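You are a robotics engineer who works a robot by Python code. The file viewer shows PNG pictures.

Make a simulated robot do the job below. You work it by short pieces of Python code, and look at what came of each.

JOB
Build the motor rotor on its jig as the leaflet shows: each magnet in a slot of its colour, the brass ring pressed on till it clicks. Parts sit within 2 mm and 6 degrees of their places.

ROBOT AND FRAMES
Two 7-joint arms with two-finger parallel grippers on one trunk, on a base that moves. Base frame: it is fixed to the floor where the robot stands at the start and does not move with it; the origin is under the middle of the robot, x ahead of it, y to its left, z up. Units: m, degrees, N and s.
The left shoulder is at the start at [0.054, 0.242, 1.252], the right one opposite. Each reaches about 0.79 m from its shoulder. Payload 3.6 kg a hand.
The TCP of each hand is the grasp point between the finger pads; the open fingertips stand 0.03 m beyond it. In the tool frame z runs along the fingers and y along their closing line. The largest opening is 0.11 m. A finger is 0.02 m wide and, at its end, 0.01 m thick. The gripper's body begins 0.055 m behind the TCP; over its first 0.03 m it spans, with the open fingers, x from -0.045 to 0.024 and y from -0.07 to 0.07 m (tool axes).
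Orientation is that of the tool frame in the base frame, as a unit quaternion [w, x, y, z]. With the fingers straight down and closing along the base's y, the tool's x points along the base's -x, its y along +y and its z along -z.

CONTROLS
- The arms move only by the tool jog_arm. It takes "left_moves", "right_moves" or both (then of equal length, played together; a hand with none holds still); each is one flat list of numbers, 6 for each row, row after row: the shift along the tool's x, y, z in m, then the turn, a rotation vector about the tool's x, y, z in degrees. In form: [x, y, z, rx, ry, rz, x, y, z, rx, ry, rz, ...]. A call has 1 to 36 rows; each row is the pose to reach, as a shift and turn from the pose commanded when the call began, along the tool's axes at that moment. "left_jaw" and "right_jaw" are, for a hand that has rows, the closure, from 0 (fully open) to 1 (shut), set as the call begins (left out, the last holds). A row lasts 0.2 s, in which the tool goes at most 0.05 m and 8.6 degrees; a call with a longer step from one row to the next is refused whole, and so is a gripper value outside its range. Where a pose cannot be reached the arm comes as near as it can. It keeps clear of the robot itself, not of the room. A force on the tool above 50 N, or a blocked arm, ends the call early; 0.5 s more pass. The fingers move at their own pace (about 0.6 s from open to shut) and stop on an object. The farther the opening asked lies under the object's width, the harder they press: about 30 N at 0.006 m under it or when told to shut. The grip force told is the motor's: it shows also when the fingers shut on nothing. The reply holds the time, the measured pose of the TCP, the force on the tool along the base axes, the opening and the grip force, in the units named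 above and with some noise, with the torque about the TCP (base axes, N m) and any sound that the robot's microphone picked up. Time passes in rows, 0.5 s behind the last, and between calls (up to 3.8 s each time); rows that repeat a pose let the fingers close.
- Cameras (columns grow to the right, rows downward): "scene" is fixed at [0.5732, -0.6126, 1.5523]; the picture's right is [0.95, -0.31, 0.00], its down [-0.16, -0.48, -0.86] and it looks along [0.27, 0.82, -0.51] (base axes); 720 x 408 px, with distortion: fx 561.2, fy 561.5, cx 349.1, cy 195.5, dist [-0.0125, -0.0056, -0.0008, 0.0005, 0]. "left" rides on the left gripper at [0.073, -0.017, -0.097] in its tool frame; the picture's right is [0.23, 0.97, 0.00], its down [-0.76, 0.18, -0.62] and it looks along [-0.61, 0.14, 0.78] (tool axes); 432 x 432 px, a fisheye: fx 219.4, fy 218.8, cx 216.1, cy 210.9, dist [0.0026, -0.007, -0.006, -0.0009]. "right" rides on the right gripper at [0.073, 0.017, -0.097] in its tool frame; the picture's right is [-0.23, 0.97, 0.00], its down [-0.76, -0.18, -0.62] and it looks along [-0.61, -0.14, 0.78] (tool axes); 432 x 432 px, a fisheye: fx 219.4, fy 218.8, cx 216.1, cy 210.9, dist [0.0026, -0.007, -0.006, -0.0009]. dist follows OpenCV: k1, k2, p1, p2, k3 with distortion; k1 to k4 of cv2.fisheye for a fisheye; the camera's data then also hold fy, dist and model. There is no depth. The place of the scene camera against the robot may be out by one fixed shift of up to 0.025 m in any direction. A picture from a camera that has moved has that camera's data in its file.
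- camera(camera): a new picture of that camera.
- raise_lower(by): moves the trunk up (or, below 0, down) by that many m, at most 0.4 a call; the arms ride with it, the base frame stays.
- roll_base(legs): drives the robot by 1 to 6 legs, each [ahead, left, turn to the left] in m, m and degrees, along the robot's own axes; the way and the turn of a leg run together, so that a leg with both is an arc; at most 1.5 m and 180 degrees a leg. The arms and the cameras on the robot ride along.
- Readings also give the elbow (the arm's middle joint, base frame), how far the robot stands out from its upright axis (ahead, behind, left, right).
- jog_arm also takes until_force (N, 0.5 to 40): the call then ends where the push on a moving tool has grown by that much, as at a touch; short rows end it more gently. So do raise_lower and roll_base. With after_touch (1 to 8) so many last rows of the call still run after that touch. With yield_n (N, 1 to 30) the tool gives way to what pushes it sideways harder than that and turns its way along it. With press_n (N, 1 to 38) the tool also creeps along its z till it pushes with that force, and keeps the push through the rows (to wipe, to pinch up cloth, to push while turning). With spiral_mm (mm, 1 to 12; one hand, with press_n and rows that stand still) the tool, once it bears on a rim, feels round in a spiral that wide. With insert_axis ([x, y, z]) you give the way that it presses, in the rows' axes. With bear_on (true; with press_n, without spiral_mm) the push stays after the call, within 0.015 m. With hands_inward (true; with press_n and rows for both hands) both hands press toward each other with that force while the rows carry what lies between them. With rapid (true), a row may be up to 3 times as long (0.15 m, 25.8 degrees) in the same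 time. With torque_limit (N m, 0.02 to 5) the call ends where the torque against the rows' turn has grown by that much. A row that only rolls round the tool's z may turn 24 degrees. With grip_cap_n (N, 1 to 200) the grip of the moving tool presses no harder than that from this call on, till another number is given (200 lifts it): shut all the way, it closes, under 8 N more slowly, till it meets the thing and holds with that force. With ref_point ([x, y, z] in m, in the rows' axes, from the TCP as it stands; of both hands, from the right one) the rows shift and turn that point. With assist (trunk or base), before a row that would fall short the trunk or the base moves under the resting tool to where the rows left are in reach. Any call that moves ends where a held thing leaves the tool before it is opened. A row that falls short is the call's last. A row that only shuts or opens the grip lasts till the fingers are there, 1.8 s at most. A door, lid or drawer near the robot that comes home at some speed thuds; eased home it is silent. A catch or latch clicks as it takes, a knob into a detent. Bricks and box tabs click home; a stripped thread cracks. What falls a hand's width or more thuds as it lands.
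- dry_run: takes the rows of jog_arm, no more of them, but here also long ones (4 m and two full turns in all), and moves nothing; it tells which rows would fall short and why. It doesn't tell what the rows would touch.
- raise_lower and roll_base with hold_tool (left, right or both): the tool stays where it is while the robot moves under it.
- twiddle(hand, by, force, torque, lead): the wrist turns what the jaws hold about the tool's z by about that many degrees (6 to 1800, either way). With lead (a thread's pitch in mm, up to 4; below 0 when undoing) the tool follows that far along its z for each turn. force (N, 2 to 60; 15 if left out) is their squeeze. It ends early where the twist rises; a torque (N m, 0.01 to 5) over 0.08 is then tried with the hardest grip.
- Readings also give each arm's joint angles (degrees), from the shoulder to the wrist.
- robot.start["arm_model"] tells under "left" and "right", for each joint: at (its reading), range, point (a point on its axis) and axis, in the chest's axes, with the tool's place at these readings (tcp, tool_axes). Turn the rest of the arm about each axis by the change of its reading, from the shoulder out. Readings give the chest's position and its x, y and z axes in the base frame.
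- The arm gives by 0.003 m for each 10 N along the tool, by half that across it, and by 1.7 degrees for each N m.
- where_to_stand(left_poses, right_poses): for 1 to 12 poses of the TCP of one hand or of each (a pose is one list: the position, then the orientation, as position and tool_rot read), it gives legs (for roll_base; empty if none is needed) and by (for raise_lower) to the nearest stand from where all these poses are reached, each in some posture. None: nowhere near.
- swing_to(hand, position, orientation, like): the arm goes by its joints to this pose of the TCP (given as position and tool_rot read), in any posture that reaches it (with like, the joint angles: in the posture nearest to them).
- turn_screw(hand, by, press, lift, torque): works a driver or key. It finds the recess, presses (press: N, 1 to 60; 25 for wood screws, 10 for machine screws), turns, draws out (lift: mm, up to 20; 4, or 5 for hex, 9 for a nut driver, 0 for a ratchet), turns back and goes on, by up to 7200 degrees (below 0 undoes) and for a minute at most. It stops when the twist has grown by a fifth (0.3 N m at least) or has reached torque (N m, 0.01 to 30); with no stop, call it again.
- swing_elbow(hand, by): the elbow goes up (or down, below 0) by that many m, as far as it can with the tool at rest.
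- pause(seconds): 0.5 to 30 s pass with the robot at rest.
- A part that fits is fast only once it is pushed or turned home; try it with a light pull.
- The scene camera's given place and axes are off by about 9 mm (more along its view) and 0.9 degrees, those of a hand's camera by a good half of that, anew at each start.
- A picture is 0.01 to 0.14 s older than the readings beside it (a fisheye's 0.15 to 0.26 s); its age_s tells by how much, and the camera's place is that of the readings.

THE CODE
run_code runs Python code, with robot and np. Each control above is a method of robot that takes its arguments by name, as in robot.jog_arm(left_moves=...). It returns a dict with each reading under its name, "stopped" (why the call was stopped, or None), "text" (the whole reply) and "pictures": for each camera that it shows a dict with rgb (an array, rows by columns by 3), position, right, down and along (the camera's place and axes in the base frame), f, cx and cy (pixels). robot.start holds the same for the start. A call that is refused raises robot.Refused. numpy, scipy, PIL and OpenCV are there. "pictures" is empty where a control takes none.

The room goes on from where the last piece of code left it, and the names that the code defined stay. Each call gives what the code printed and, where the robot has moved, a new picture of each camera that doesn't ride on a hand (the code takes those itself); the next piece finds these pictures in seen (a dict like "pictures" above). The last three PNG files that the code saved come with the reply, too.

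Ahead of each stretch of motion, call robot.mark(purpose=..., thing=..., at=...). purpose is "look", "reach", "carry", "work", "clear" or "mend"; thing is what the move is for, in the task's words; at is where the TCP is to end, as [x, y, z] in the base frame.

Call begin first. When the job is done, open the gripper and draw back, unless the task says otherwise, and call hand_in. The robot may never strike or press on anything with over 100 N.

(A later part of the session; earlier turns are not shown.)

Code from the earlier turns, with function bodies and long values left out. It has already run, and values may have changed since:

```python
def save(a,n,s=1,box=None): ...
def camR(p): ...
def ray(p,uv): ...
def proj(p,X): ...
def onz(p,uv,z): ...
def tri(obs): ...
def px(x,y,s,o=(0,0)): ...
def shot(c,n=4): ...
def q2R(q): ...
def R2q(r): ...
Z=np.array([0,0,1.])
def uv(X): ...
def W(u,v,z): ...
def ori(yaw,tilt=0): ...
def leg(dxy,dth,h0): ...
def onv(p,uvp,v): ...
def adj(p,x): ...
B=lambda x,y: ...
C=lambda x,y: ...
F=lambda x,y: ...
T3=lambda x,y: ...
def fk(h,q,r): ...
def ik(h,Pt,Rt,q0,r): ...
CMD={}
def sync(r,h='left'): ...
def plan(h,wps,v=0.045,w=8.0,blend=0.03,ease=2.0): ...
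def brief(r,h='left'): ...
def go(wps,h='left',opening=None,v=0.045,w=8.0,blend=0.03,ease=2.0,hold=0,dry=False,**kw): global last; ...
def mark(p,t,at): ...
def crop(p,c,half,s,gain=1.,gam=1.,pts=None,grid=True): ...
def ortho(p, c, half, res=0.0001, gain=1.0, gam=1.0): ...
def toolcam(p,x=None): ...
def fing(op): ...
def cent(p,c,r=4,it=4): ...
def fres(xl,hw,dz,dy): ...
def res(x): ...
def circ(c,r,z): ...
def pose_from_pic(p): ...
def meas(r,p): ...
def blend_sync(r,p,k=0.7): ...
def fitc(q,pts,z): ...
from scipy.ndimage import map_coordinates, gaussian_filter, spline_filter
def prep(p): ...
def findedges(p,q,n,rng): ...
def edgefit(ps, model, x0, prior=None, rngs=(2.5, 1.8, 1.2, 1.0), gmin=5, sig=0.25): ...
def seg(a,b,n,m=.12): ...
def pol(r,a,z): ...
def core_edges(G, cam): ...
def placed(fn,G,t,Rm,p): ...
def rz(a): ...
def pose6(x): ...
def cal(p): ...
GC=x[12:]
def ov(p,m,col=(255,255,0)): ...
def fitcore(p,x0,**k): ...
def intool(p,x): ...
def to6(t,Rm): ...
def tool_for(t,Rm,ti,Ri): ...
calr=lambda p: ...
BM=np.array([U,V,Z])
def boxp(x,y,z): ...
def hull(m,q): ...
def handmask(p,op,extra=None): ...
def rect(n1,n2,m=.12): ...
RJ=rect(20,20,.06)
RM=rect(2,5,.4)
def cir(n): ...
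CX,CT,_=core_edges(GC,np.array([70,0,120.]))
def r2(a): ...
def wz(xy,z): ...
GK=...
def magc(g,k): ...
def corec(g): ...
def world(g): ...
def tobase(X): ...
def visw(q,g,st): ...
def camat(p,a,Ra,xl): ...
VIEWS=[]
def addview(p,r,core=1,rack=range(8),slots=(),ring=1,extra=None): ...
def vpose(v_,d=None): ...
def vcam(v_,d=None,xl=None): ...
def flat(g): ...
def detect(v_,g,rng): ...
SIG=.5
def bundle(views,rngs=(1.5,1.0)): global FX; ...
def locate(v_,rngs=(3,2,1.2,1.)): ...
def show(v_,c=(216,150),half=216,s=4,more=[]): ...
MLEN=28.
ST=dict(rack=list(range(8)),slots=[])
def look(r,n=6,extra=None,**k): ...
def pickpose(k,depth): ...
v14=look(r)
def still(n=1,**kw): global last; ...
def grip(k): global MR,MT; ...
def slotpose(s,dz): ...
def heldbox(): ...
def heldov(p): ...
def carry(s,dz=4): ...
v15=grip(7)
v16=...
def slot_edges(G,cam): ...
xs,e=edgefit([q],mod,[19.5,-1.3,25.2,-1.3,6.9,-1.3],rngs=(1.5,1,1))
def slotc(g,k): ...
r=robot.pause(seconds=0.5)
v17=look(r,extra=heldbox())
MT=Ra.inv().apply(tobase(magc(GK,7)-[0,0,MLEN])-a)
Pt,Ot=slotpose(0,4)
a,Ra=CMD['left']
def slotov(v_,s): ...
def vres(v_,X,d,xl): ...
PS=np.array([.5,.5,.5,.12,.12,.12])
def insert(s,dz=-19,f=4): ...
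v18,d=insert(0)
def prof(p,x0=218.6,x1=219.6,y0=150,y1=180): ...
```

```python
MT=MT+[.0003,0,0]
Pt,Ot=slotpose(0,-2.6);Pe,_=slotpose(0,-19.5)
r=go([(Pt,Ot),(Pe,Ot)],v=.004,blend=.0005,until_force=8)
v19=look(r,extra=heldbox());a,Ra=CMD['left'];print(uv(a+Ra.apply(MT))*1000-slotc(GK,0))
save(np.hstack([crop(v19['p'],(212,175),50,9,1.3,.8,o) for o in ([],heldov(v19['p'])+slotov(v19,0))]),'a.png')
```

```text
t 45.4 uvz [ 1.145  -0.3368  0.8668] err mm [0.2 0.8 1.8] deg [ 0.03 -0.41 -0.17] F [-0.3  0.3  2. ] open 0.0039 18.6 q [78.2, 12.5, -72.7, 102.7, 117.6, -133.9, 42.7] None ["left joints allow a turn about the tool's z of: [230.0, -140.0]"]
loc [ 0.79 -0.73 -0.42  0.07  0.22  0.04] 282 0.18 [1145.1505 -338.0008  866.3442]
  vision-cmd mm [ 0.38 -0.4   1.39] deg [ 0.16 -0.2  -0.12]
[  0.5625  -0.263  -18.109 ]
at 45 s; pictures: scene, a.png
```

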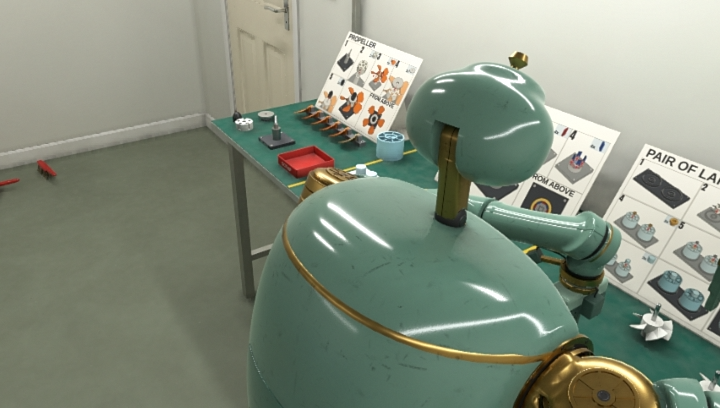

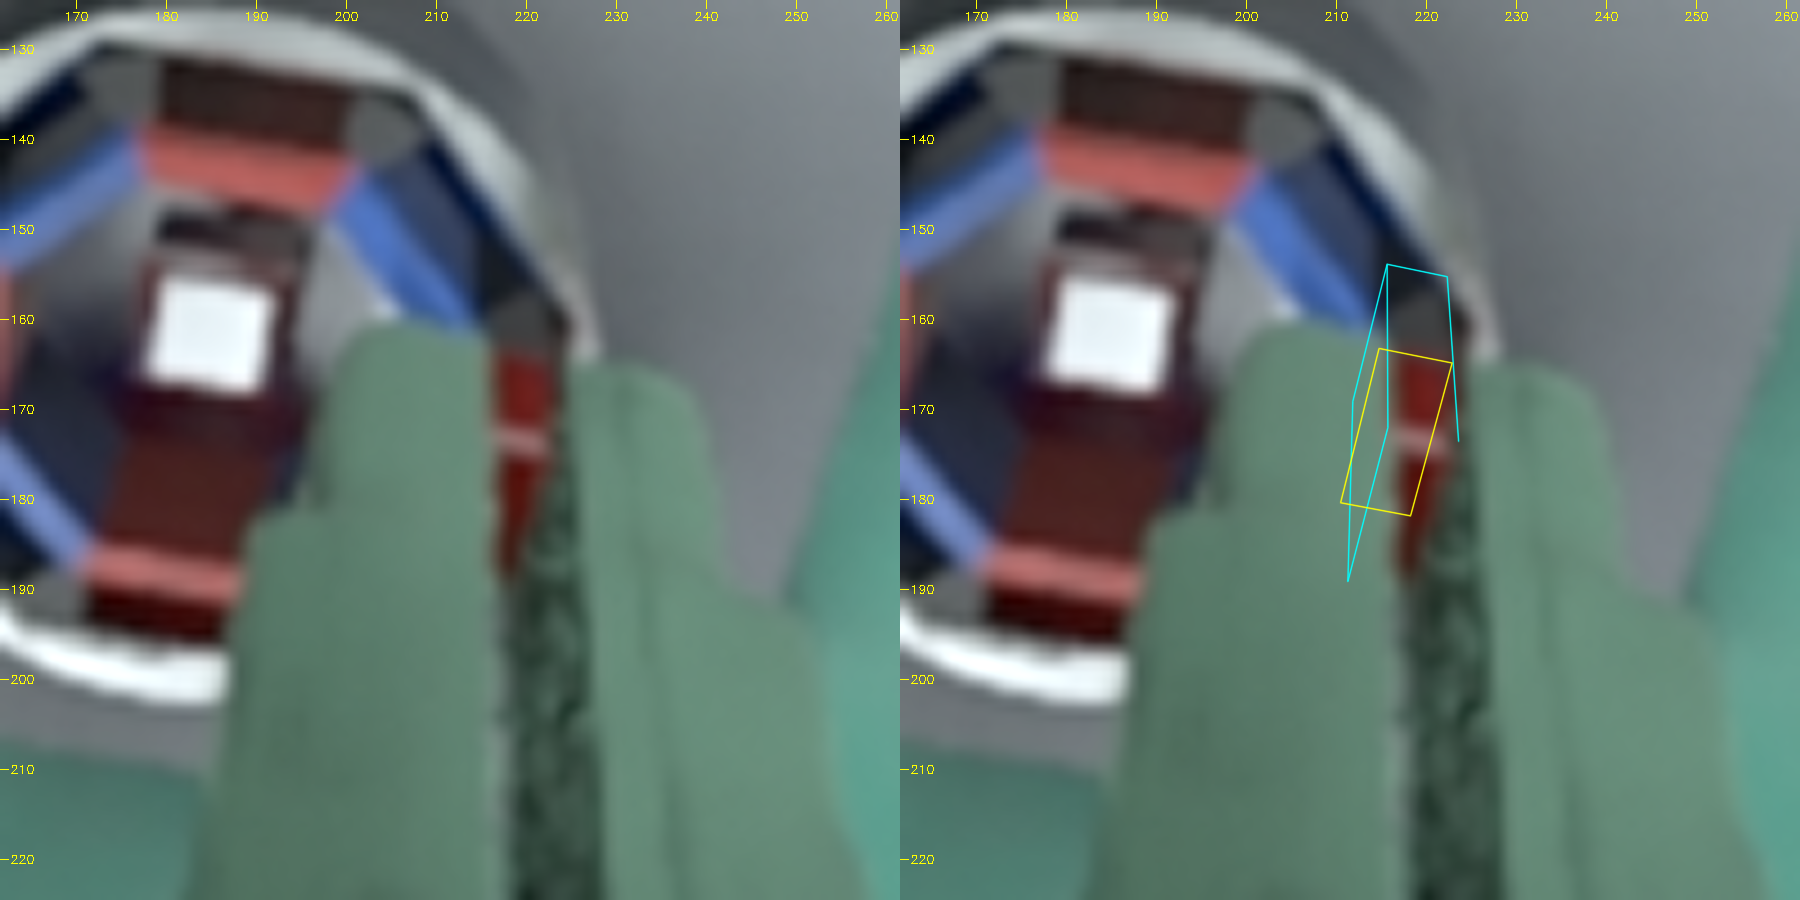

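```python
def release(s,op=.016):
    mark('clear',('red' if s%2==0 else 'blue')+' magnet',CMD['left'][0])
    r=still(1,left_jaw=1-op/.11);ST['slots'].append(s)
    assert r['left_opening']>op-.003
    return look(r)
def reach(k,depth=8):
    P0,O0=CMD['left'];g,O=pickpose(k,depth);zc=.892
    mark('reach',('red' if k in (0,1,6,7) else 'blue')+' magnet',g)
    r=go([(np.r_[P0[:2],zc],O0),(np.r_[g[:2],zc],O),(g,O)],blend=.014,v=.035,hold=1)
    v_=look(r);print('to pick pose',uv(g-CMD['left'][0])*1000);return v_
def magfit(v_,k):
    q=vcam(v_);A=r2(GK['ra'])
    mod=lambda x:[(tobase(wz(RM[0]*[GK['mt'],GK['mw']],0)@A+magc(GK,k)+[x[0],x[1],0]),RM[1]@A@BM)]
    x,e=edgefit([q],mod,[0,0],rngs=(2,1.2,1));print('  own offset',x,e);return x
def grip(k,depth=8):
    global MT
    g,O=pickpose(k,depth);d=g-CMD['left'][0];assert np.linalg.norm(d)<.004
    if np.linalg.norm(d)>.0008: r=go([(g,O)],opening=0,grip_cap_n=20,hold=3)
    else: r=still(1,left_jaw=1.,grip_cap_n=20)
    ST['rack'].remove(k);v_=look(r)
    a,Ra=CMD['left'];MT=Ra.inv().apply(tobase(magc(GK,k)-[0,0,MLEN])-a);print('  magnet bottom in tool',MT*1000);MT[1]=0
    assert 0.002<r['left_opening']<0.006
    return v_
def heldcheck(v_):
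    t=toolcam(v_['p']);o=[]
    for y in (-.001,0,.001):
        c=proj(t,MT+[.0065,y,0]);e,g_=findedges(v_['p'],c,np.array([[-.2,.98]]),2.5);o.append(((e-c)[0,1].round(2),g_[0].round()))
    print('  bottom edge px',o)
def carry(s,dz=4):
    P0,O0=CMD['left'];Pt,Ot=slotpose(s,dz);zc=0.860+MT[2]
    mark('carry',('red' if s%2==0 else 'blue')+' magnet',slotpose(s,-18 if s%2==0 else -10)[0])
    r=go([(np.r_[P0[:2],P0[2]+.016],O0),(np.r_[P0[:2],zc],O0),(np.r_[Pt[:2],zc],Ot),(Pt,Ot)],blend=.02,v=.035,hold=1)
    v_=look(r,extra=heldbox());a,Ra=CMD['left'];print('magnet bottom - slot',uv(a+Ra.apply(MT))*1000-slotc(GK,s));heldcheck(v_);corefit(v_)
    return v_
def corefit(v_,apply=False):
    q=vcam(v_);i0=len(RJ[0])+40;w=visw(q,GK,v_['st'])[i0:i0+len(CX)].copy();w[48:96]=0;w[-20:]=0
    mod=lambda x:[(tobase(CX*GK['cs']@r2(GK['ca']+x[2])+corec(GK)+[x[0],x[1],0]),CT@r2(GK['ca']+x[2])@BM,w)]
    x,e=edgefit([q],mod,[0,0,0],rngs=(2,1.2,1));print('  core offset',x,e)
    if apply: GK['cu']+=x[0];GK['cv']+=x[1];GK['ca']+=x[2]
    return x
def pic(v_,s=None,o=True): return crop(v_['p'],(214,168),44,10,1.3,.8,(heldov(v_['p'])+(slotov(v_,s) if s is not None else [])) if o else [])
va=release(0);corefit(va)
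vb=reach(6);x=magfit(vb,6)
assert np.abs(x).max()<1
vc=grip(6);vd=carry(4)
save(np.vstack([np.hstack([pic(va,o=0),pic(vb,o=0)]),np.hstack([pic(vc),pic(vd,4)])]),'a.png')
```

```text
t 46.0 uvz [ 1.1456 -0.3367  0.8664] err mm [0.4 1.3 0.1] deg [-0.21 -0.12 -0.05] F [-0.2 -0.   2.8] open 0.0162 0.6 q [78.1, 12.5, -72.6, 102.6, 117.5, -133.9, 42.5] None ["left joints allow a turn about the tool's z of: [230.0, -140.0]"]
loc [ 1.24 -0.51 -0.96  0.13  0.42  0.18] 266 0.22 [1146.096  -337.6956  865.3614]
  vision-cmd mm [ 0.95  0.31 -0.98] deg [0.   0.28 0.15]
  core offset [-0.2014 -0.0613 -0.2327] (0.11, 82, 276)
t 48.0 uvz [ 1.2578 -0.2134  0.8583] err mm [-0.7  0.5  1.8] deg [-0.2  -0.3   0.06] F [ 0.3 -0.5  0.2] open 0.0162 0.1 q [73.0, 22.1, -56.8, 87.3, 111.3, -136.4, 13.8] None ["left joints allow a turn about the tool's z of: [200.0, -170.0]"]
loc [ 0.36  0.24  0.6   0.24  0.03 -0.05] 273 0.1 [1257.3798 -213.7336  858.595 ]
  vision-cmd mm [-1.12  0.08  2.08] deg [ 0.09 -0.24 -0.01]
to pick pose [ 1.1214 -0.0833 -2.083 ]
  own offset [-0.0669  0.1734] (0.05, 14, 14)
t 49.3 uvz [ 1.2593 -0.2126  0.8553] err mm [ 0.8  1.2 -1.2] deg [-0.18 -0.14  0.15] F [-0.6  0.6  0.8] open 0.0041 18.2 q [72.8, 21.7, -56.6, 86.4, 110.8, -136.1, 13.1] None ["left joints allow a turn about the tool's z of: [190.0, -170.0]"]
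loc [-0.05 -0.46  0.17  0.08 -0.05 -0.02] 253 0.11 [1258.5061 -214.2447  855.3604]
  vision-cmd mm [ 0.   -0.43 -1.15] deg [-0.03 -0.21  0.06]
  magnet bottom in tool [ 0.4528 -0.1811 48.8478]
t 51.7 uvz [ 1.0997 -0.3353  0.8871] err mm [-1.   2.3 -0.5] deg [-0.41 -0.03 -0.17] F [0.3 0.4 0. ] open 0.0041 18.7 q [82.3, 14.2, -76.0, 112.8, 123.2, -132.5, 52.4] None ["left joints allow a turn about the tool's z of: [240.0, -190.0]"]
loc [ 0.62 -1.22  2.2  -0.02  0.32  0.17] 314 0.2 [1100.3056 -337.0309  888.9269]
  vision-cmd mm [-0.37  0.5   1.29] deg [-0.4   0.31  0.08]
magnet bottom - slot [-0.6382  0.1528  5.2884]
  bottom edge px [(np.float64(-0.2), np.float64(32.0)), (np.float64(-0.29), np.float64(24.0)), (np.float64(-0.2), np.float64(14.0))]
  core offset [-0.1856 -0.0142  0.168 ] (0.2, 84, 276)
at 52 s; pictures: scene, a.png
```

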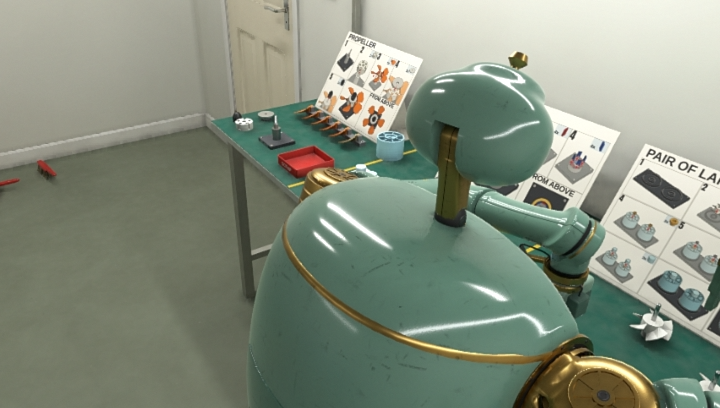

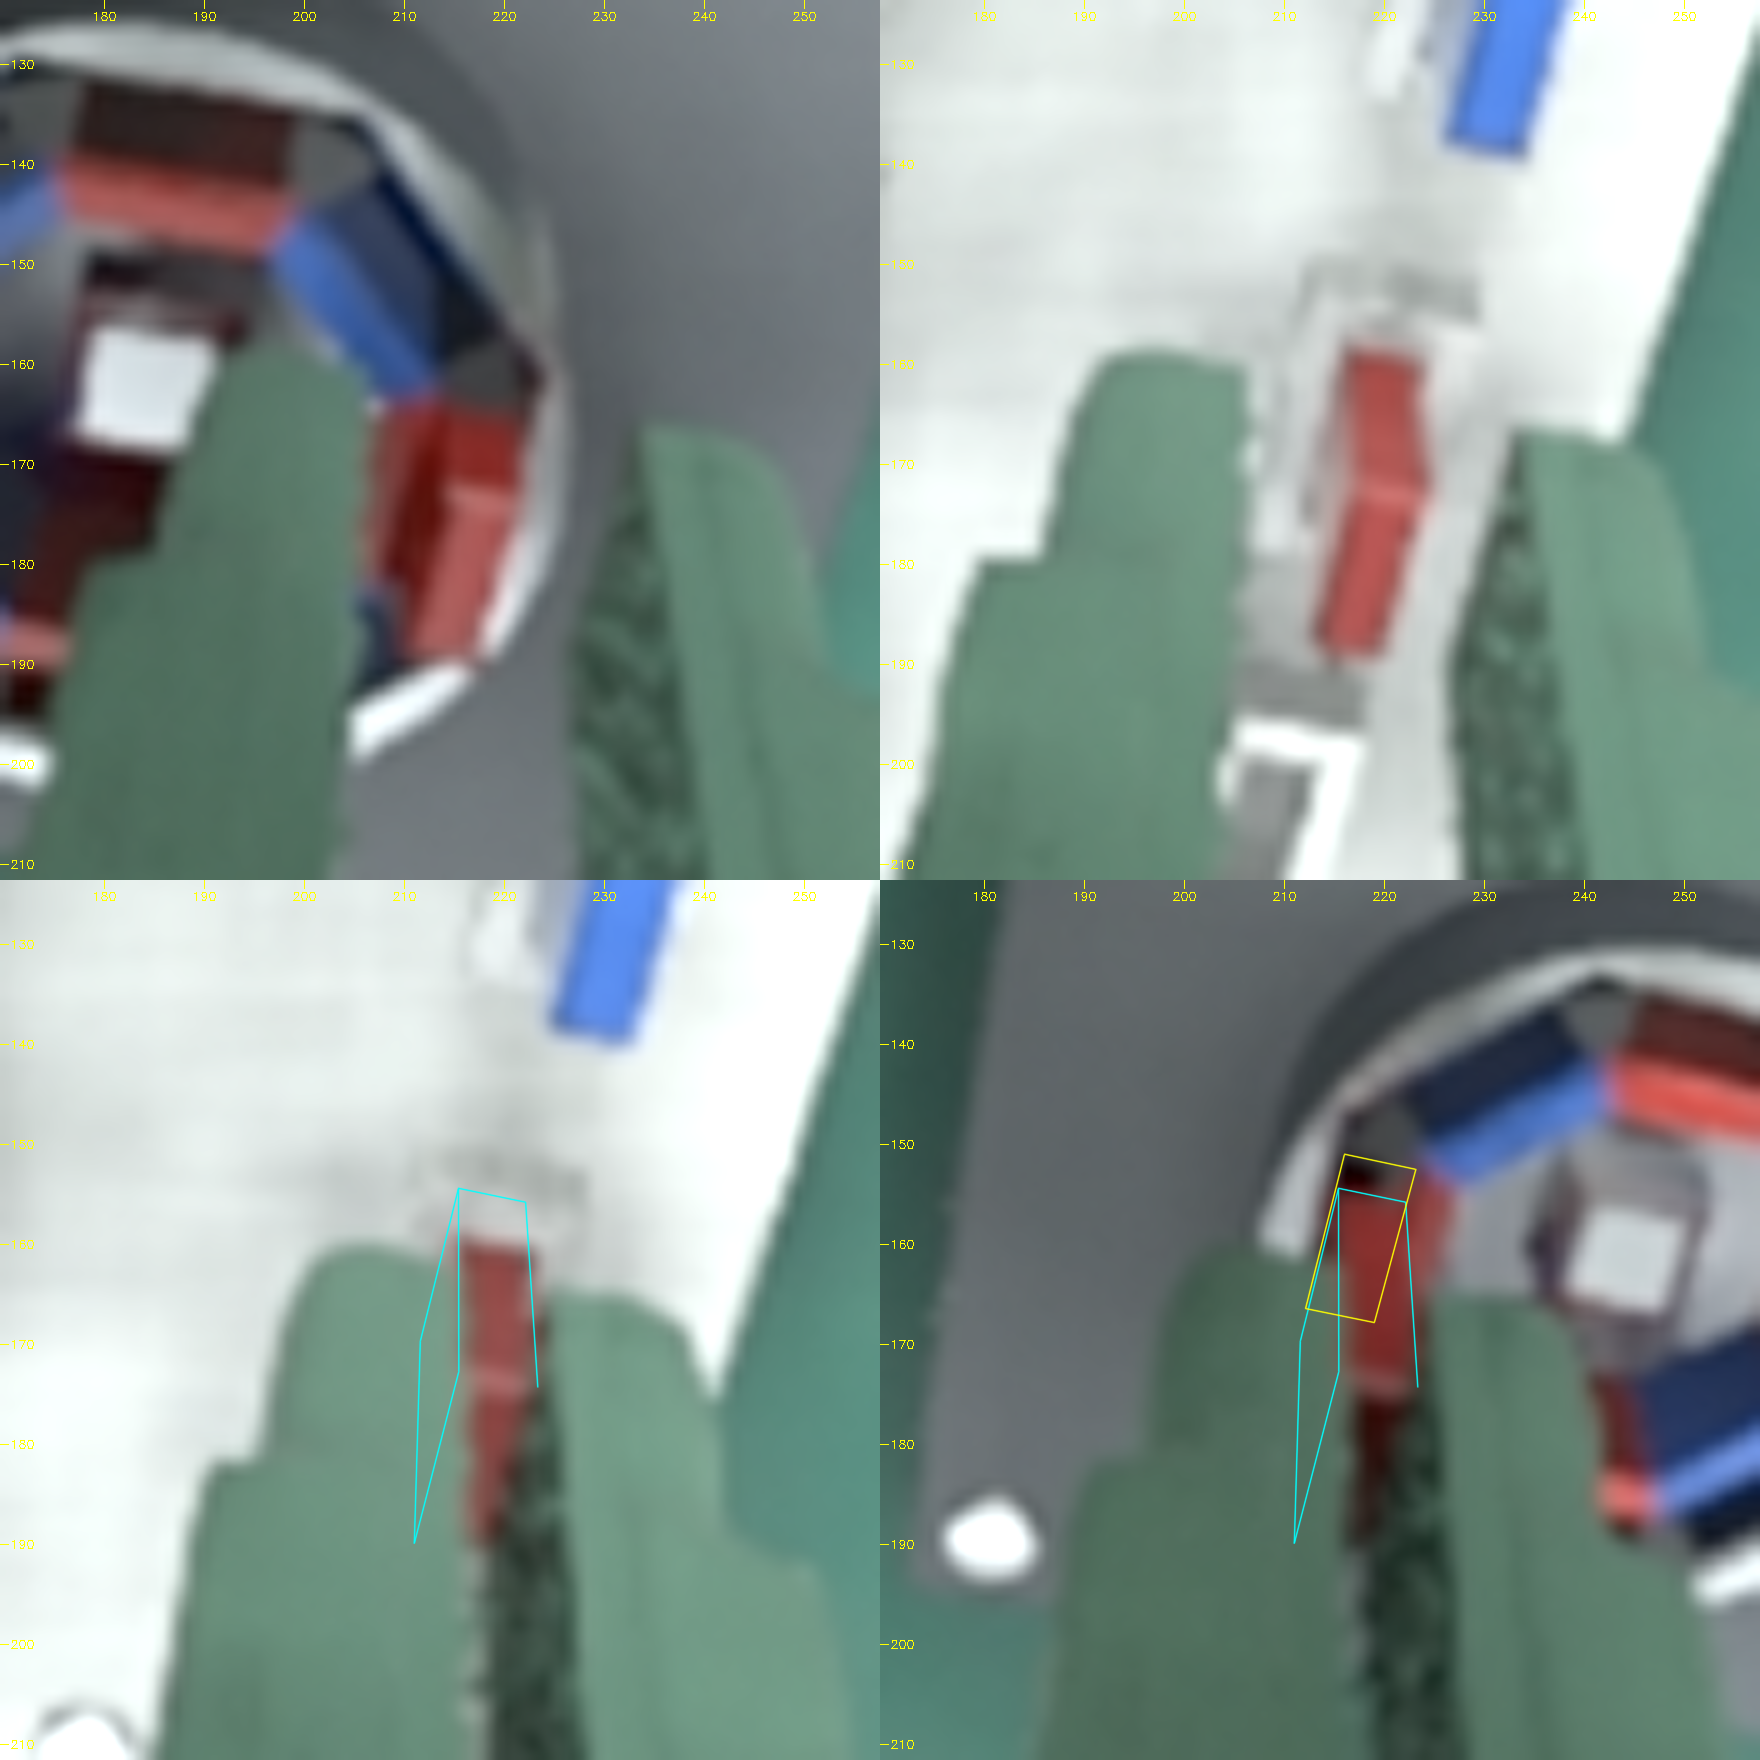

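```python
_ce=core_edges
SLX,SLT,_=slot_edges(xs,None)
def core_edges2(G,cam):
    X,T,w=_ce(G,cam);w=w.copy();w[48:96]=0;w[-20:]=0
    return np.vstack([X[:-20],SLX,X[-20:]]),np.vstack([T[:-20],SLT,T[-20:]]),np.r_[w[:-20],np.tile(np.r_[np.full(16,.0),np.ones(8)],8),w[-20:]]
core_edges=core_edges2
CX,CT,_=core_edges(GC,np.array([70,0,120.]))
vb['loose']=2;vd['loose']=2
bundle(VIEWS,(1.2,1))
def redo(vc,k,vd,s):
    global MT
    a,Ra=vpose(vc);MT=Ra.inv().apply(tobase(magc(GK,k)-[0,0,MLEN])-a);print('MT',MT*1000);MT[1]=0
    a,Ra=vpose(vd);print('magnet bottom - slot',uv(a+Ra.apply(MT))*1000-slotc(GK,s));heldcheck(vd);corefit(vd)
redo(v15,7,v17,0);redo(v15,7,v18,0);redo(v15,7,v19,0);redo(vc,6,vd,4)
```

```text
{'ju': (1122.019, 0.31), 'jv': (-336.304, 0.36), 'jz': (812.844, 0.91), 'ja': (0.292, 0.11), 'jh': (54.714, 0.15), 'sp': (47.012, 0.14), 'sr': (4.022, 0.04), 'sz': (1.946, 0.12), 'cu': (0.296, 0.04), 'cv': (-0.505, 0.05), 'cz': (22.361, 0.1), 'ca': (0.047, 0.12), 'cs': (0.99, 0.0), 'gu': (1099.756, 0.39), 'gv': (-225.908, 0.45), 'gz': (812.246, 0.91), 'go': (29.235, 0.08), 'gi': (21.074, 0.06), 'ru': (1236.591, 0.35), 'rv': (-195.731, 0.5), 'rz': (806.93, 0.91), 'ra': (0.245, 0.11), 'rhu': (42.608, 0.12), 'rhv': (75.061, 0.2), 'pu': (43.979, 0.12), 'pv': (35.981, 0.1), 'mz': (834.773, 0.92), 'mt': (2.454, 0.02), 'mw': (6.485, 0.04)}
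cal [-0.1999  2.9862  1.0028 -1.0261 -1.6753  6.3837  9.6854 -0.0016  1.1584] [0.256  0.4876 0.9828 1.1071 1.5644 1.4923 0.1355 0.6874 0.312 ]
[-0.04 -1.67  0.19  0.15 -0.16 -0.09] 215 0.19
[-0.47  1.16  0.84 -0.06 -0.3  -0.04] 154 0.11
[-0.03  0.18 -0.12  0.02 -0.09 -0.21] 347 0.13
[-1.75  0.88 -1.75 -0.04 -0.1  -0.22] 387 0.17
[ 0.25 -0.49 -0.2   0.13 -0.23  0.37] 366 0.11
[ 0.26  0.73  1.78  0.05 -0.13  0.06] 312 0.11
[-0.18  0.36 -0.19  0.02 -0.07 -0.04] 301 0.11
[-0.82 -0.46  3.71 -0.17 -0.02  0.02] 359 0.14
[ 0.02  0.02 -0.81 -0.06 -0.02  0.04] 358 0.13
[-0.44  0.87  0.15 -0.02  0.04  0.05] 340 0.18
[ 0.2  -0.52  0.04  0.04  0.03  0.  ] 303 0.17
[ 0.66 -0.3  -0.56  0.08  0.22  0.13] 289 0.16
[ 0.43  0.43  0.81  0.2  -0.01 -0.08] 273 0.1
[ 0.01 -0.29  0.34  0.03 -0.09 -0.06] 254 0.1
[ 0.11 -1.07  2.43  0.07  0.22  0.14] 318 0.13
MT [ 0.2104  0.264  49.611 ]
magnet bottom - slot [ 0.0302 -0.1203  4.4475]
  bottom edge px [(np.float64(-0.1), np.float64(44.0)), (np.float64(-0.2), np.float64(40.0)), (np.float64(-0.2), np.float64(34.0))]
  core offset [0.0402 0.0444 0.0842] (0.19, 156, 468)
MT [ 0.2104  0.264  49.611 ]
magnet bottom - slot [-0.2555 -0.1683 -2.046 ]
  bottom edge px [(np.float64(-0.88), np.float64(28.0)), (np.float64(-0.59), np.float64(30.0)), (np.float64(-0.69), np.float64(31.0))]
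  core offset [-0.038   0.0104  0.0137] (0.2, 146, 468)
MT [ 0.2104  0.264  49.611 ]
magnet bottom - slot [  0.4368  -0.6811 -18.0067]
  bottom edge px [(np.float64(-2.45), np.float64(0.0)), (np.float64(-2.45), np.float64(0.0)), (np.float64(-2.06), np.float64(29.0))]
  core offset [ 0.0176  0.0119 -0.34  ] (0.15, 130, 468)
MT [ 0.5114 -0.1116 48.7582]
magnet bottom - slot [-0.5475  0.1871  5.1945]
  bottom edge px [(np.float64(-0.2), np.float64(32.0)), (np.float64(-0.29), np.float64(24.0)), (np.float64(-0.2), np.float64(14.0))]
  core offset [-0.109   0.0213  0.001 ] (0.19, 112, 468)
at 52 s; pictures: none, as the robot has not moved
```

```python
def insert(s,dz=-17.5,f=8,lag=0.):
    a,Ra=CMD['left'];CMD['left']=(a-lag*Z/1000,Ra)
    Pt,Ot=slotpose(s,2.0);Pe,_=slotpose(s,dz)
    r=go([(Pt,Ot),(Pe,Ot)],v=.004,blend=.0005,until_force=f)
    v_=look(r,extra=heldbox());a,Ra=CMD['left']
    d=uv(a+Ra.apply(MT))*1000-slotc(GK,s);print('magnet bottom - slot',d,'by reading',(v_['a']+Ra.apply(MT))[2]*1000-slotc(GK,s)[2]);corefit(v_)
    return v_,d
MT=MT+[.0005,0,0];CMD['left']=vpose(vd)
ve,d=insert(4,-17.5,lag=1.2)
save(np.hstack([pic(ve,o=0),pic(ve,4)]),'a.png')
```

```text
t 53.6 uvz [ 1.1022 -0.3365  0.8659] err mm [ 2.   1.4 -0.6] deg [ 0.21 -0.27 -0.23] F [-1.  -0.3 -0.6] open 0.0041 18.4 q [79.3, 14.0, -76.8, 111.7, 119.1, -132.0, 50.6] None ["left joints allow a turn about the tool's z of: [240.0, -140.0]"]
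loc [-0.96 -0.2   1.24  0.04  0.05  0.06] 274 0.1 [1100.4346 -337.3412  866.9328]
  vision-cmd mm [0.27 0.5  0.47] deg [ 0.18 -0.22 -0.08]
magnet bottom - slot [  0.4626   0.6484 -17.0259] by reading -18.264597683203988
  core offset [-0.0435  0.1456 -0.2936] (0.1, 88, 468)
at 54 s; pictures: scene, a.png
```

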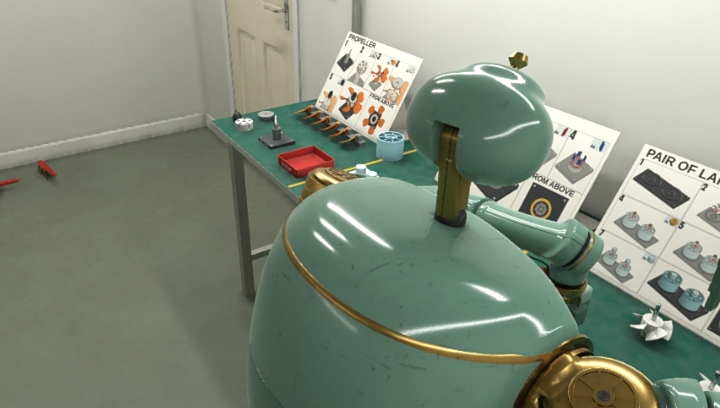

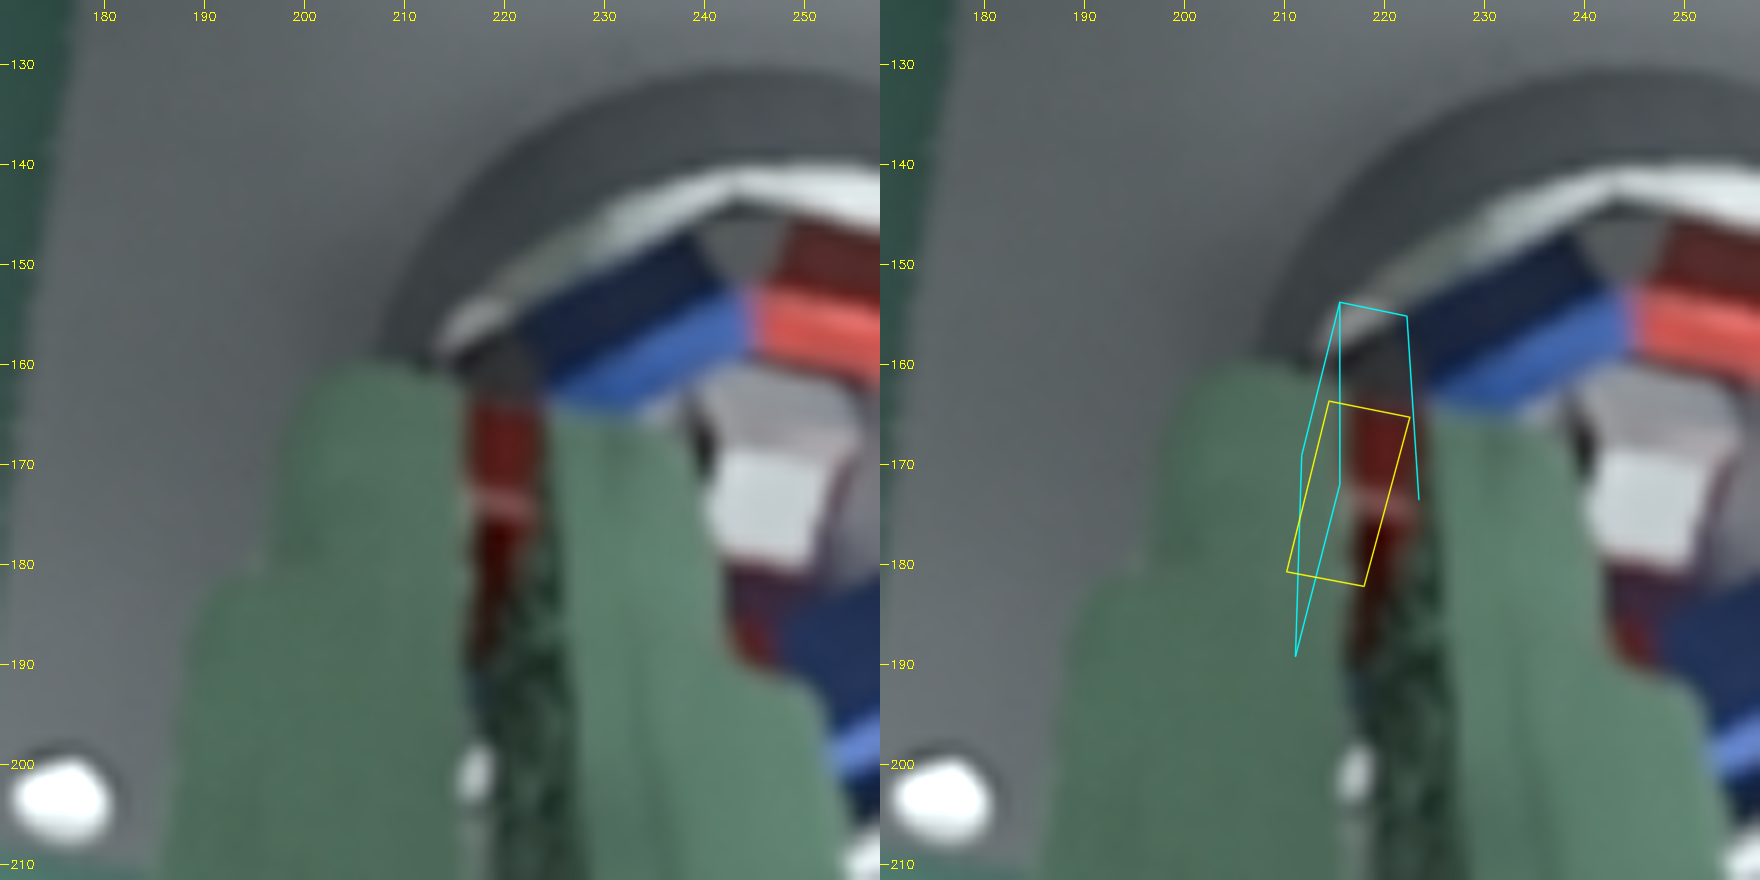

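```python
def reach(k,depth=8):
    P0,O0=CMD['left'];g,O=pickpose(k,depth);zc=.892
    mark('reach',('red' if k in (0,1,6,7) else 'blue')+' magnet',g)
    r=go([(np.r_[P0[:2],zc],O0),(np.r_[g[:2],zc],O),(g,O)],blend=.014,v=.035,hold=2)
    v_=look(r);print('to pick pose',uv(g-CMD['left'][0])*1000);return v_
def carry(s,dz=4):
    P0,O0=CMD['left'];Pt,Ot=slotpose(s,dz);zc=0.861+MT[2]
    mark('carry',('red' if s%2==0 else 'blue')+' magnet',slotpose(s,-18 if s%2==0 else -10)[0])
    r=go([(np.r_[P0[:2],P0[2]+.016],O0),(np.r_[P0[:2],zc],O0),(np.r_[Pt[:2],zc],Ot),(Pt,Ot)],blend=.02,v=.035,hold=2)
    v_=look(r,extra=heldbox());a,Ra=CMD['left'];print('magnet bottom - slot',uv(a+Ra.apply(MT))*1000-slotc(GK,s));heldcheck(v_);corefit(v_)
    return v_
def cycle(sprev,k,s,depth=8):
    global va,vb,vc,vd
    va=release(sprev);corefit(va)
    vb=reach(k,depth);x=magfit(vb,k)
    assert np.abs(x).max()<1
    vc=grip(k,depth);vd=carry(s)
    save(np.vstack([np.hstack([pic(va,o=0),pic(vb,o=0)]),np.hstack([pic(vc),pic(vd,s)])]),'a.png',.7)
cycle(4,1,2)
save(show(vd)[250:1300],'b.png')
```

```text
t 54.2 uvz [ 1.1004 -0.3363  0.8659] err mm [-0.1  1.1 -1. ] deg [ 0.03 -0.05  0.01] F [ 0.4 -0.2  0.8] open 0.0161 0.1 q [79.3, 13.9, -76.9, 111.8, 119.0, -131.9, 50.7] None ["left joints allow a turn about the tool's z of: [240.0, -140.0]"]
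loc [ 0.39 -0.31 -0.23  0.05  0.06 -0.  ] 261 0.11 [1099.9521 -337.6422  865.773 ]
  vision-cmd mm [-0.48 -0.3  -1.16] deg [-0.    0.06 -0.03]
  core offset [-0.0091  0.1083 -0.1583] (0.19, 89, 468)
t 56.5 uvz [ 1.2148 -0.1769  0.8575] err mm [0.2 0.9 0.7] deg [ 0.07 -0.09 -0.43] F [-0.2 -0.1  0.3] open 0.0161 0.0 q [70.3, 32.0, -57.5, 100.9, 116.2, -136.6, 18.3] None ["left joints allow a turn about the tool's z of: [200.0, -170.0]"]
loc [-0.01  0.42 -0.05  0.    0.03 -0.  ] 155 0.11 [1214.8047 -177.609   857.3277]
  vision-cmd mm [0.28 0.23 0.55] deg [ 0.03 -0.08 -0.42]
to pick pose [-0.28   -0.2253 -0.555 ]
  own offset [-0.0591 -1.1162] (0.2, 13, 14)
Traceback (most recent call last):
  File "code43", line 20, in <module>
    cycle(4,1,2)
    ~~~~~^^^^^^^
  File "code43", line 17, in cycle
    assert np.abs(x).max()<1
           ^^^^^^^^^^^^^^^^^
AssertionError
at 57 s; pictures: scene
```

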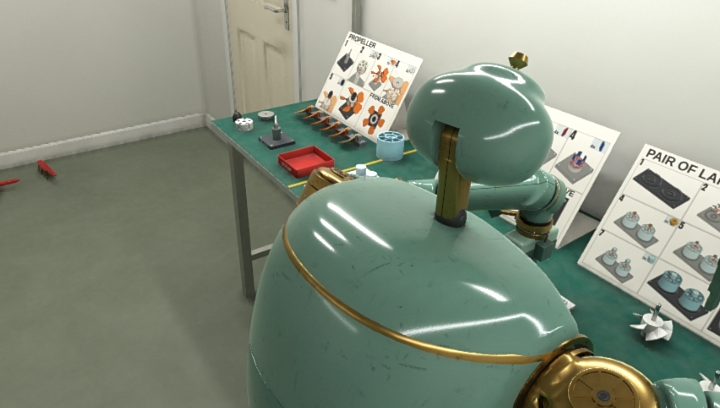

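```python
save(np.hstack([pic(va,o=0),show(vb,(214,168),44,10)]),'a.png');save(show(vb)[250:1300],'b.png')
```

```text
at 57 s; pictures: a.png, b.png
```

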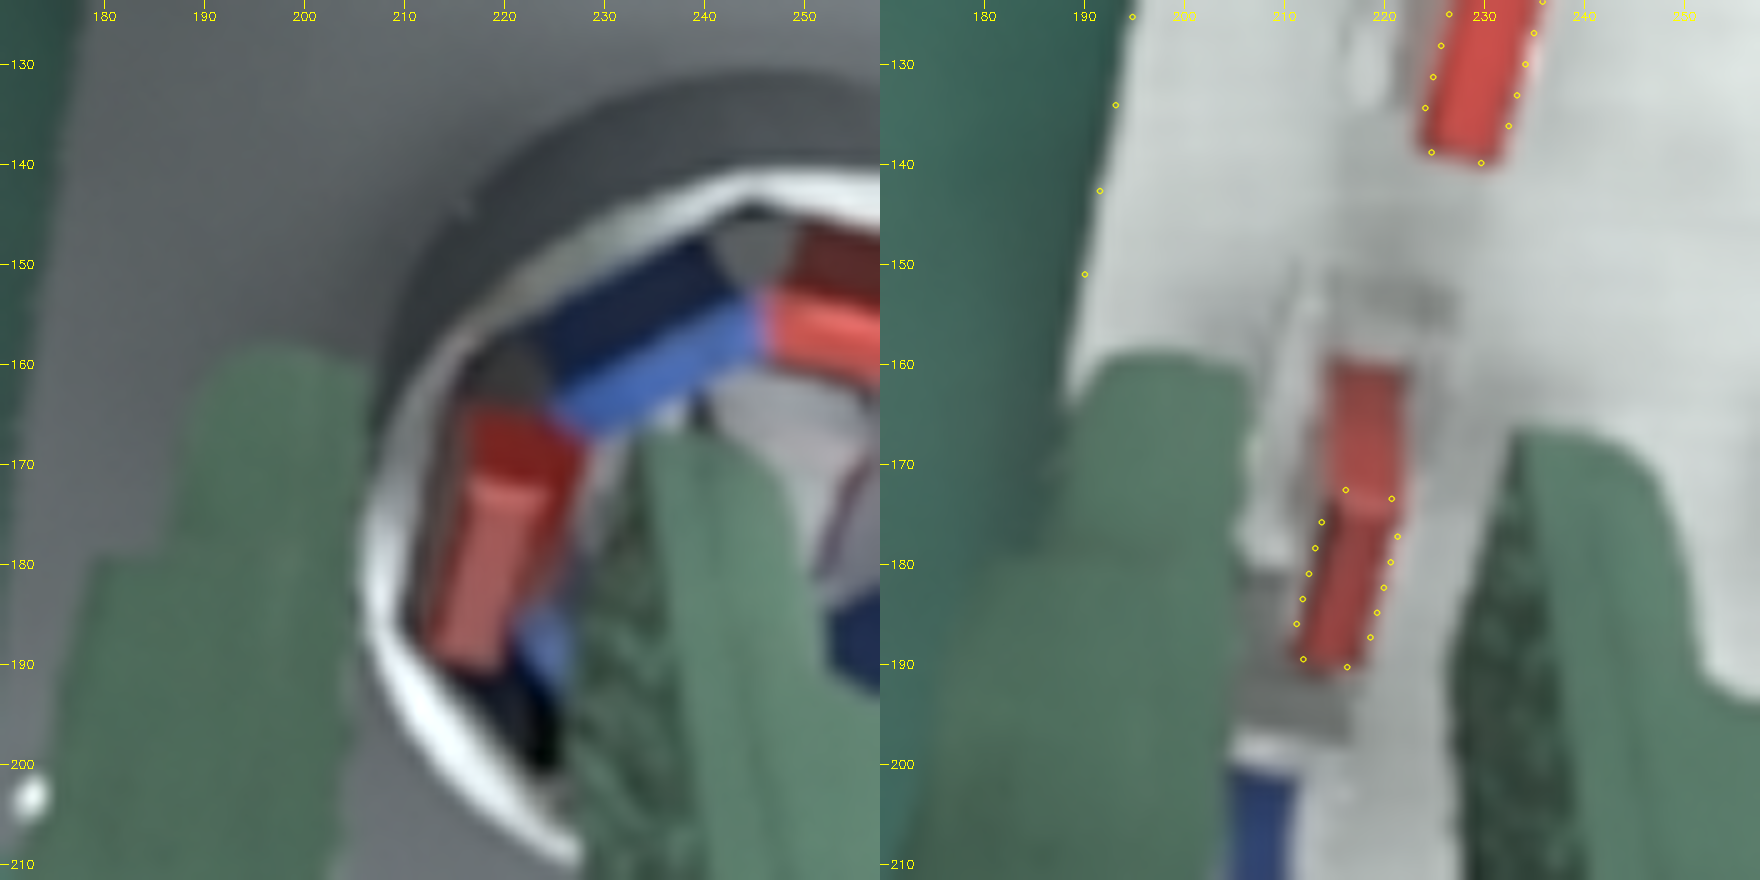

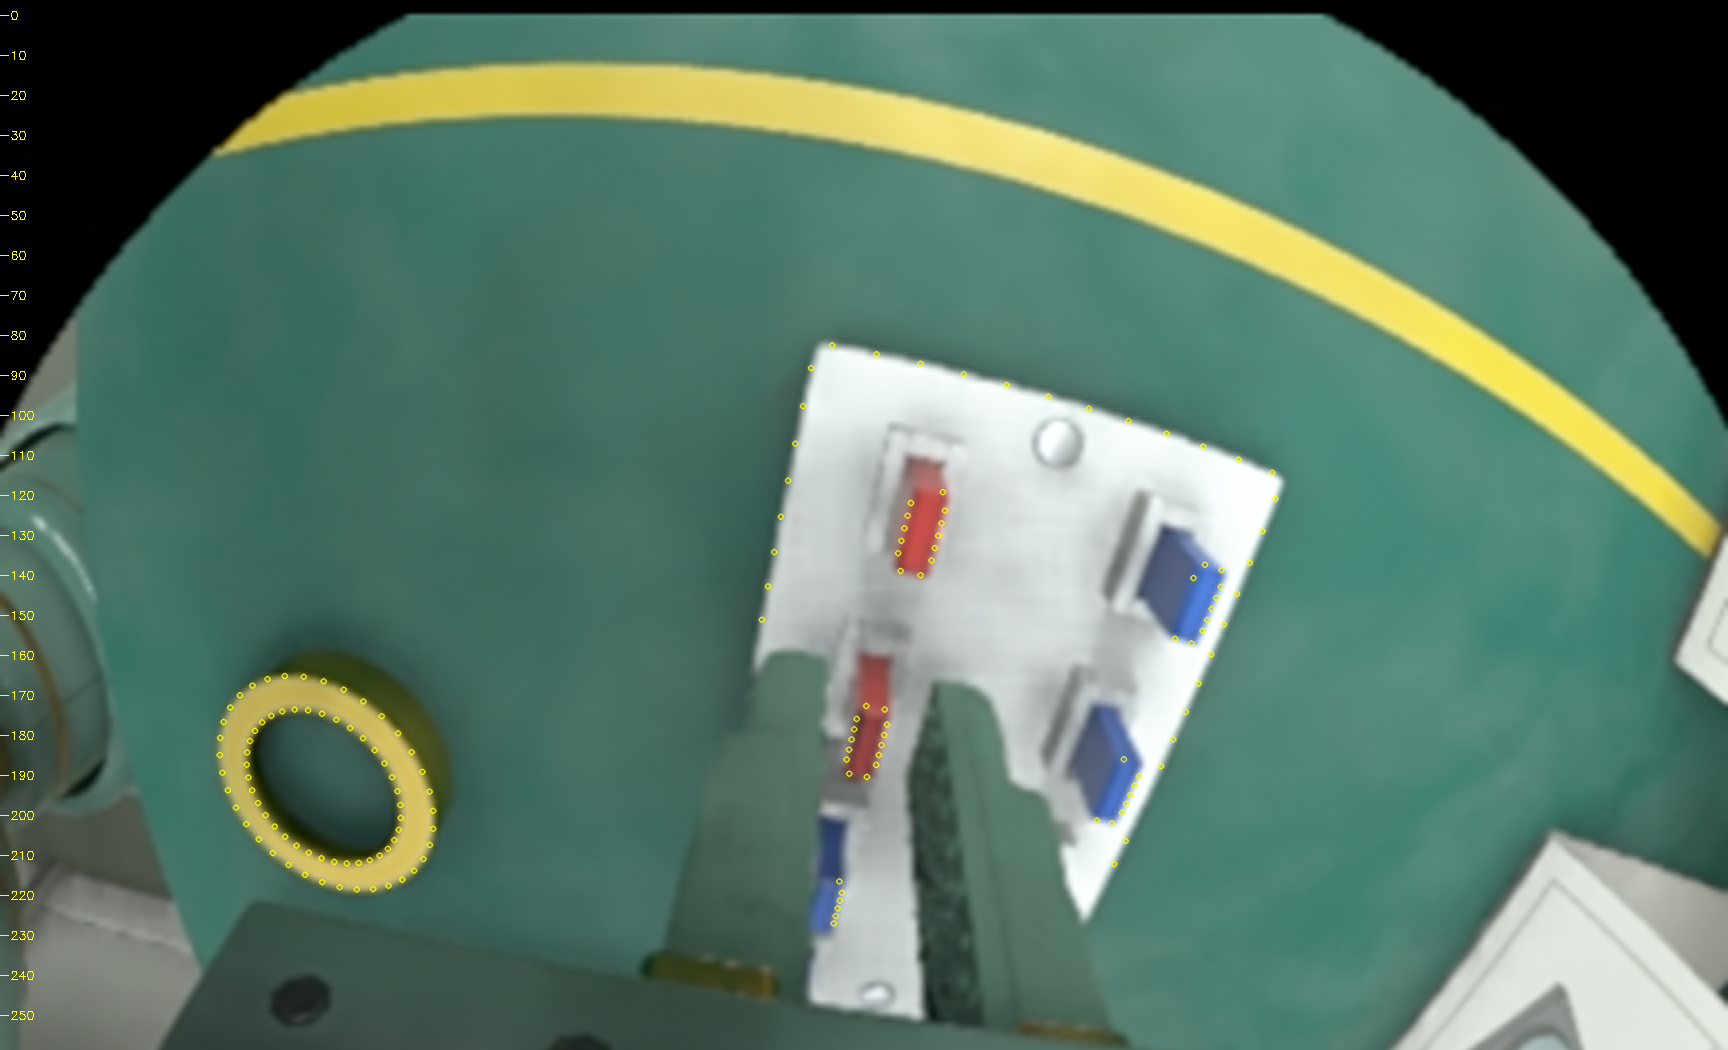

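```python
def cycle(sprev,k,s,depth=8):
    global va,vb,vc,vd
    va=release(sprev);corefit(va)
    vb=reach(k,depth);x=magfit(vb,k)
    assert abs(x[0])<1 and abs(x[1])<1.6
    vc=grip(k,depth);vd=carry(s)
    save(np.vstack([np.hstack([pic(va,o=0),pic(vb,o=0)]),np.hstack([pic(vc),pic(vd,s)])]),'a.png',.7)
vc=grip(1);vd=carry(2)
save(np.hstack([pic(vc),pic(vd,2)]),'a.png');save(show(vd)[250:1300],'b.png')
```

```text
t 57.7 uvz [ 1.2145 -0.1768  0.8578] err mm [-0.3  0.8  0.5] deg [0.13 0.06 0.56] F [-0.6 -0.   1. ] open 0.004 18.6 q [70.5, 32.1, -57.7, 100.9, 116.4, -136.5, 18.7] None ["left joints allow a turn about the tool's z of: [200.0, -170.0]"]
loc [-0.11  0.16 -0.26 -0.03 -0.09 -0.09] 142 0.11 [1214.4673 -177.8737  857.5437]
  vision-cmd mm [-0.34 -0.26  0.22] deg [0.02 0.   0.47]
  magnet bottom in tool [-0.0049 -0.0138 50.771 ]
t 61.2 uvz [ 1.1222 -0.3141  0.8896] err mm [-0.1  0.6 -0.4] deg [-0.23  0.03 -0.06] F [ 0.4 -0.  -0.5] open 0.004 18.8 q [95.1, 19.7, -87.6, 111.2, 120.1, -112.7, 127.8] None ["left joints allow a turn about the tool's z of: [330.0, -100.0]"]
loc [ 0.29 -0.61  0.28  0.15 -0.01 -0.09] 313 0.19 [1122.5344 -314.7806  889.1693]
  vision-cmd mm [ 0.24 -0.13 -0.81] deg [-0.06  0.03 -0.19]
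magnet bottom - slot [ 0.2143 -0.1781  3.1941]
  bottom edge px [(np.float64(0.2), np.float64(30.0)), (np.float64(0.1), np.float64(27.0)), (np.float64(0.0), np.float64(18.0))]
  core offset [ 0.0144  0.0284 -0.4037] (0.2, 119, 468)
at 61 s; pictures: scene, a.png, b.png
```

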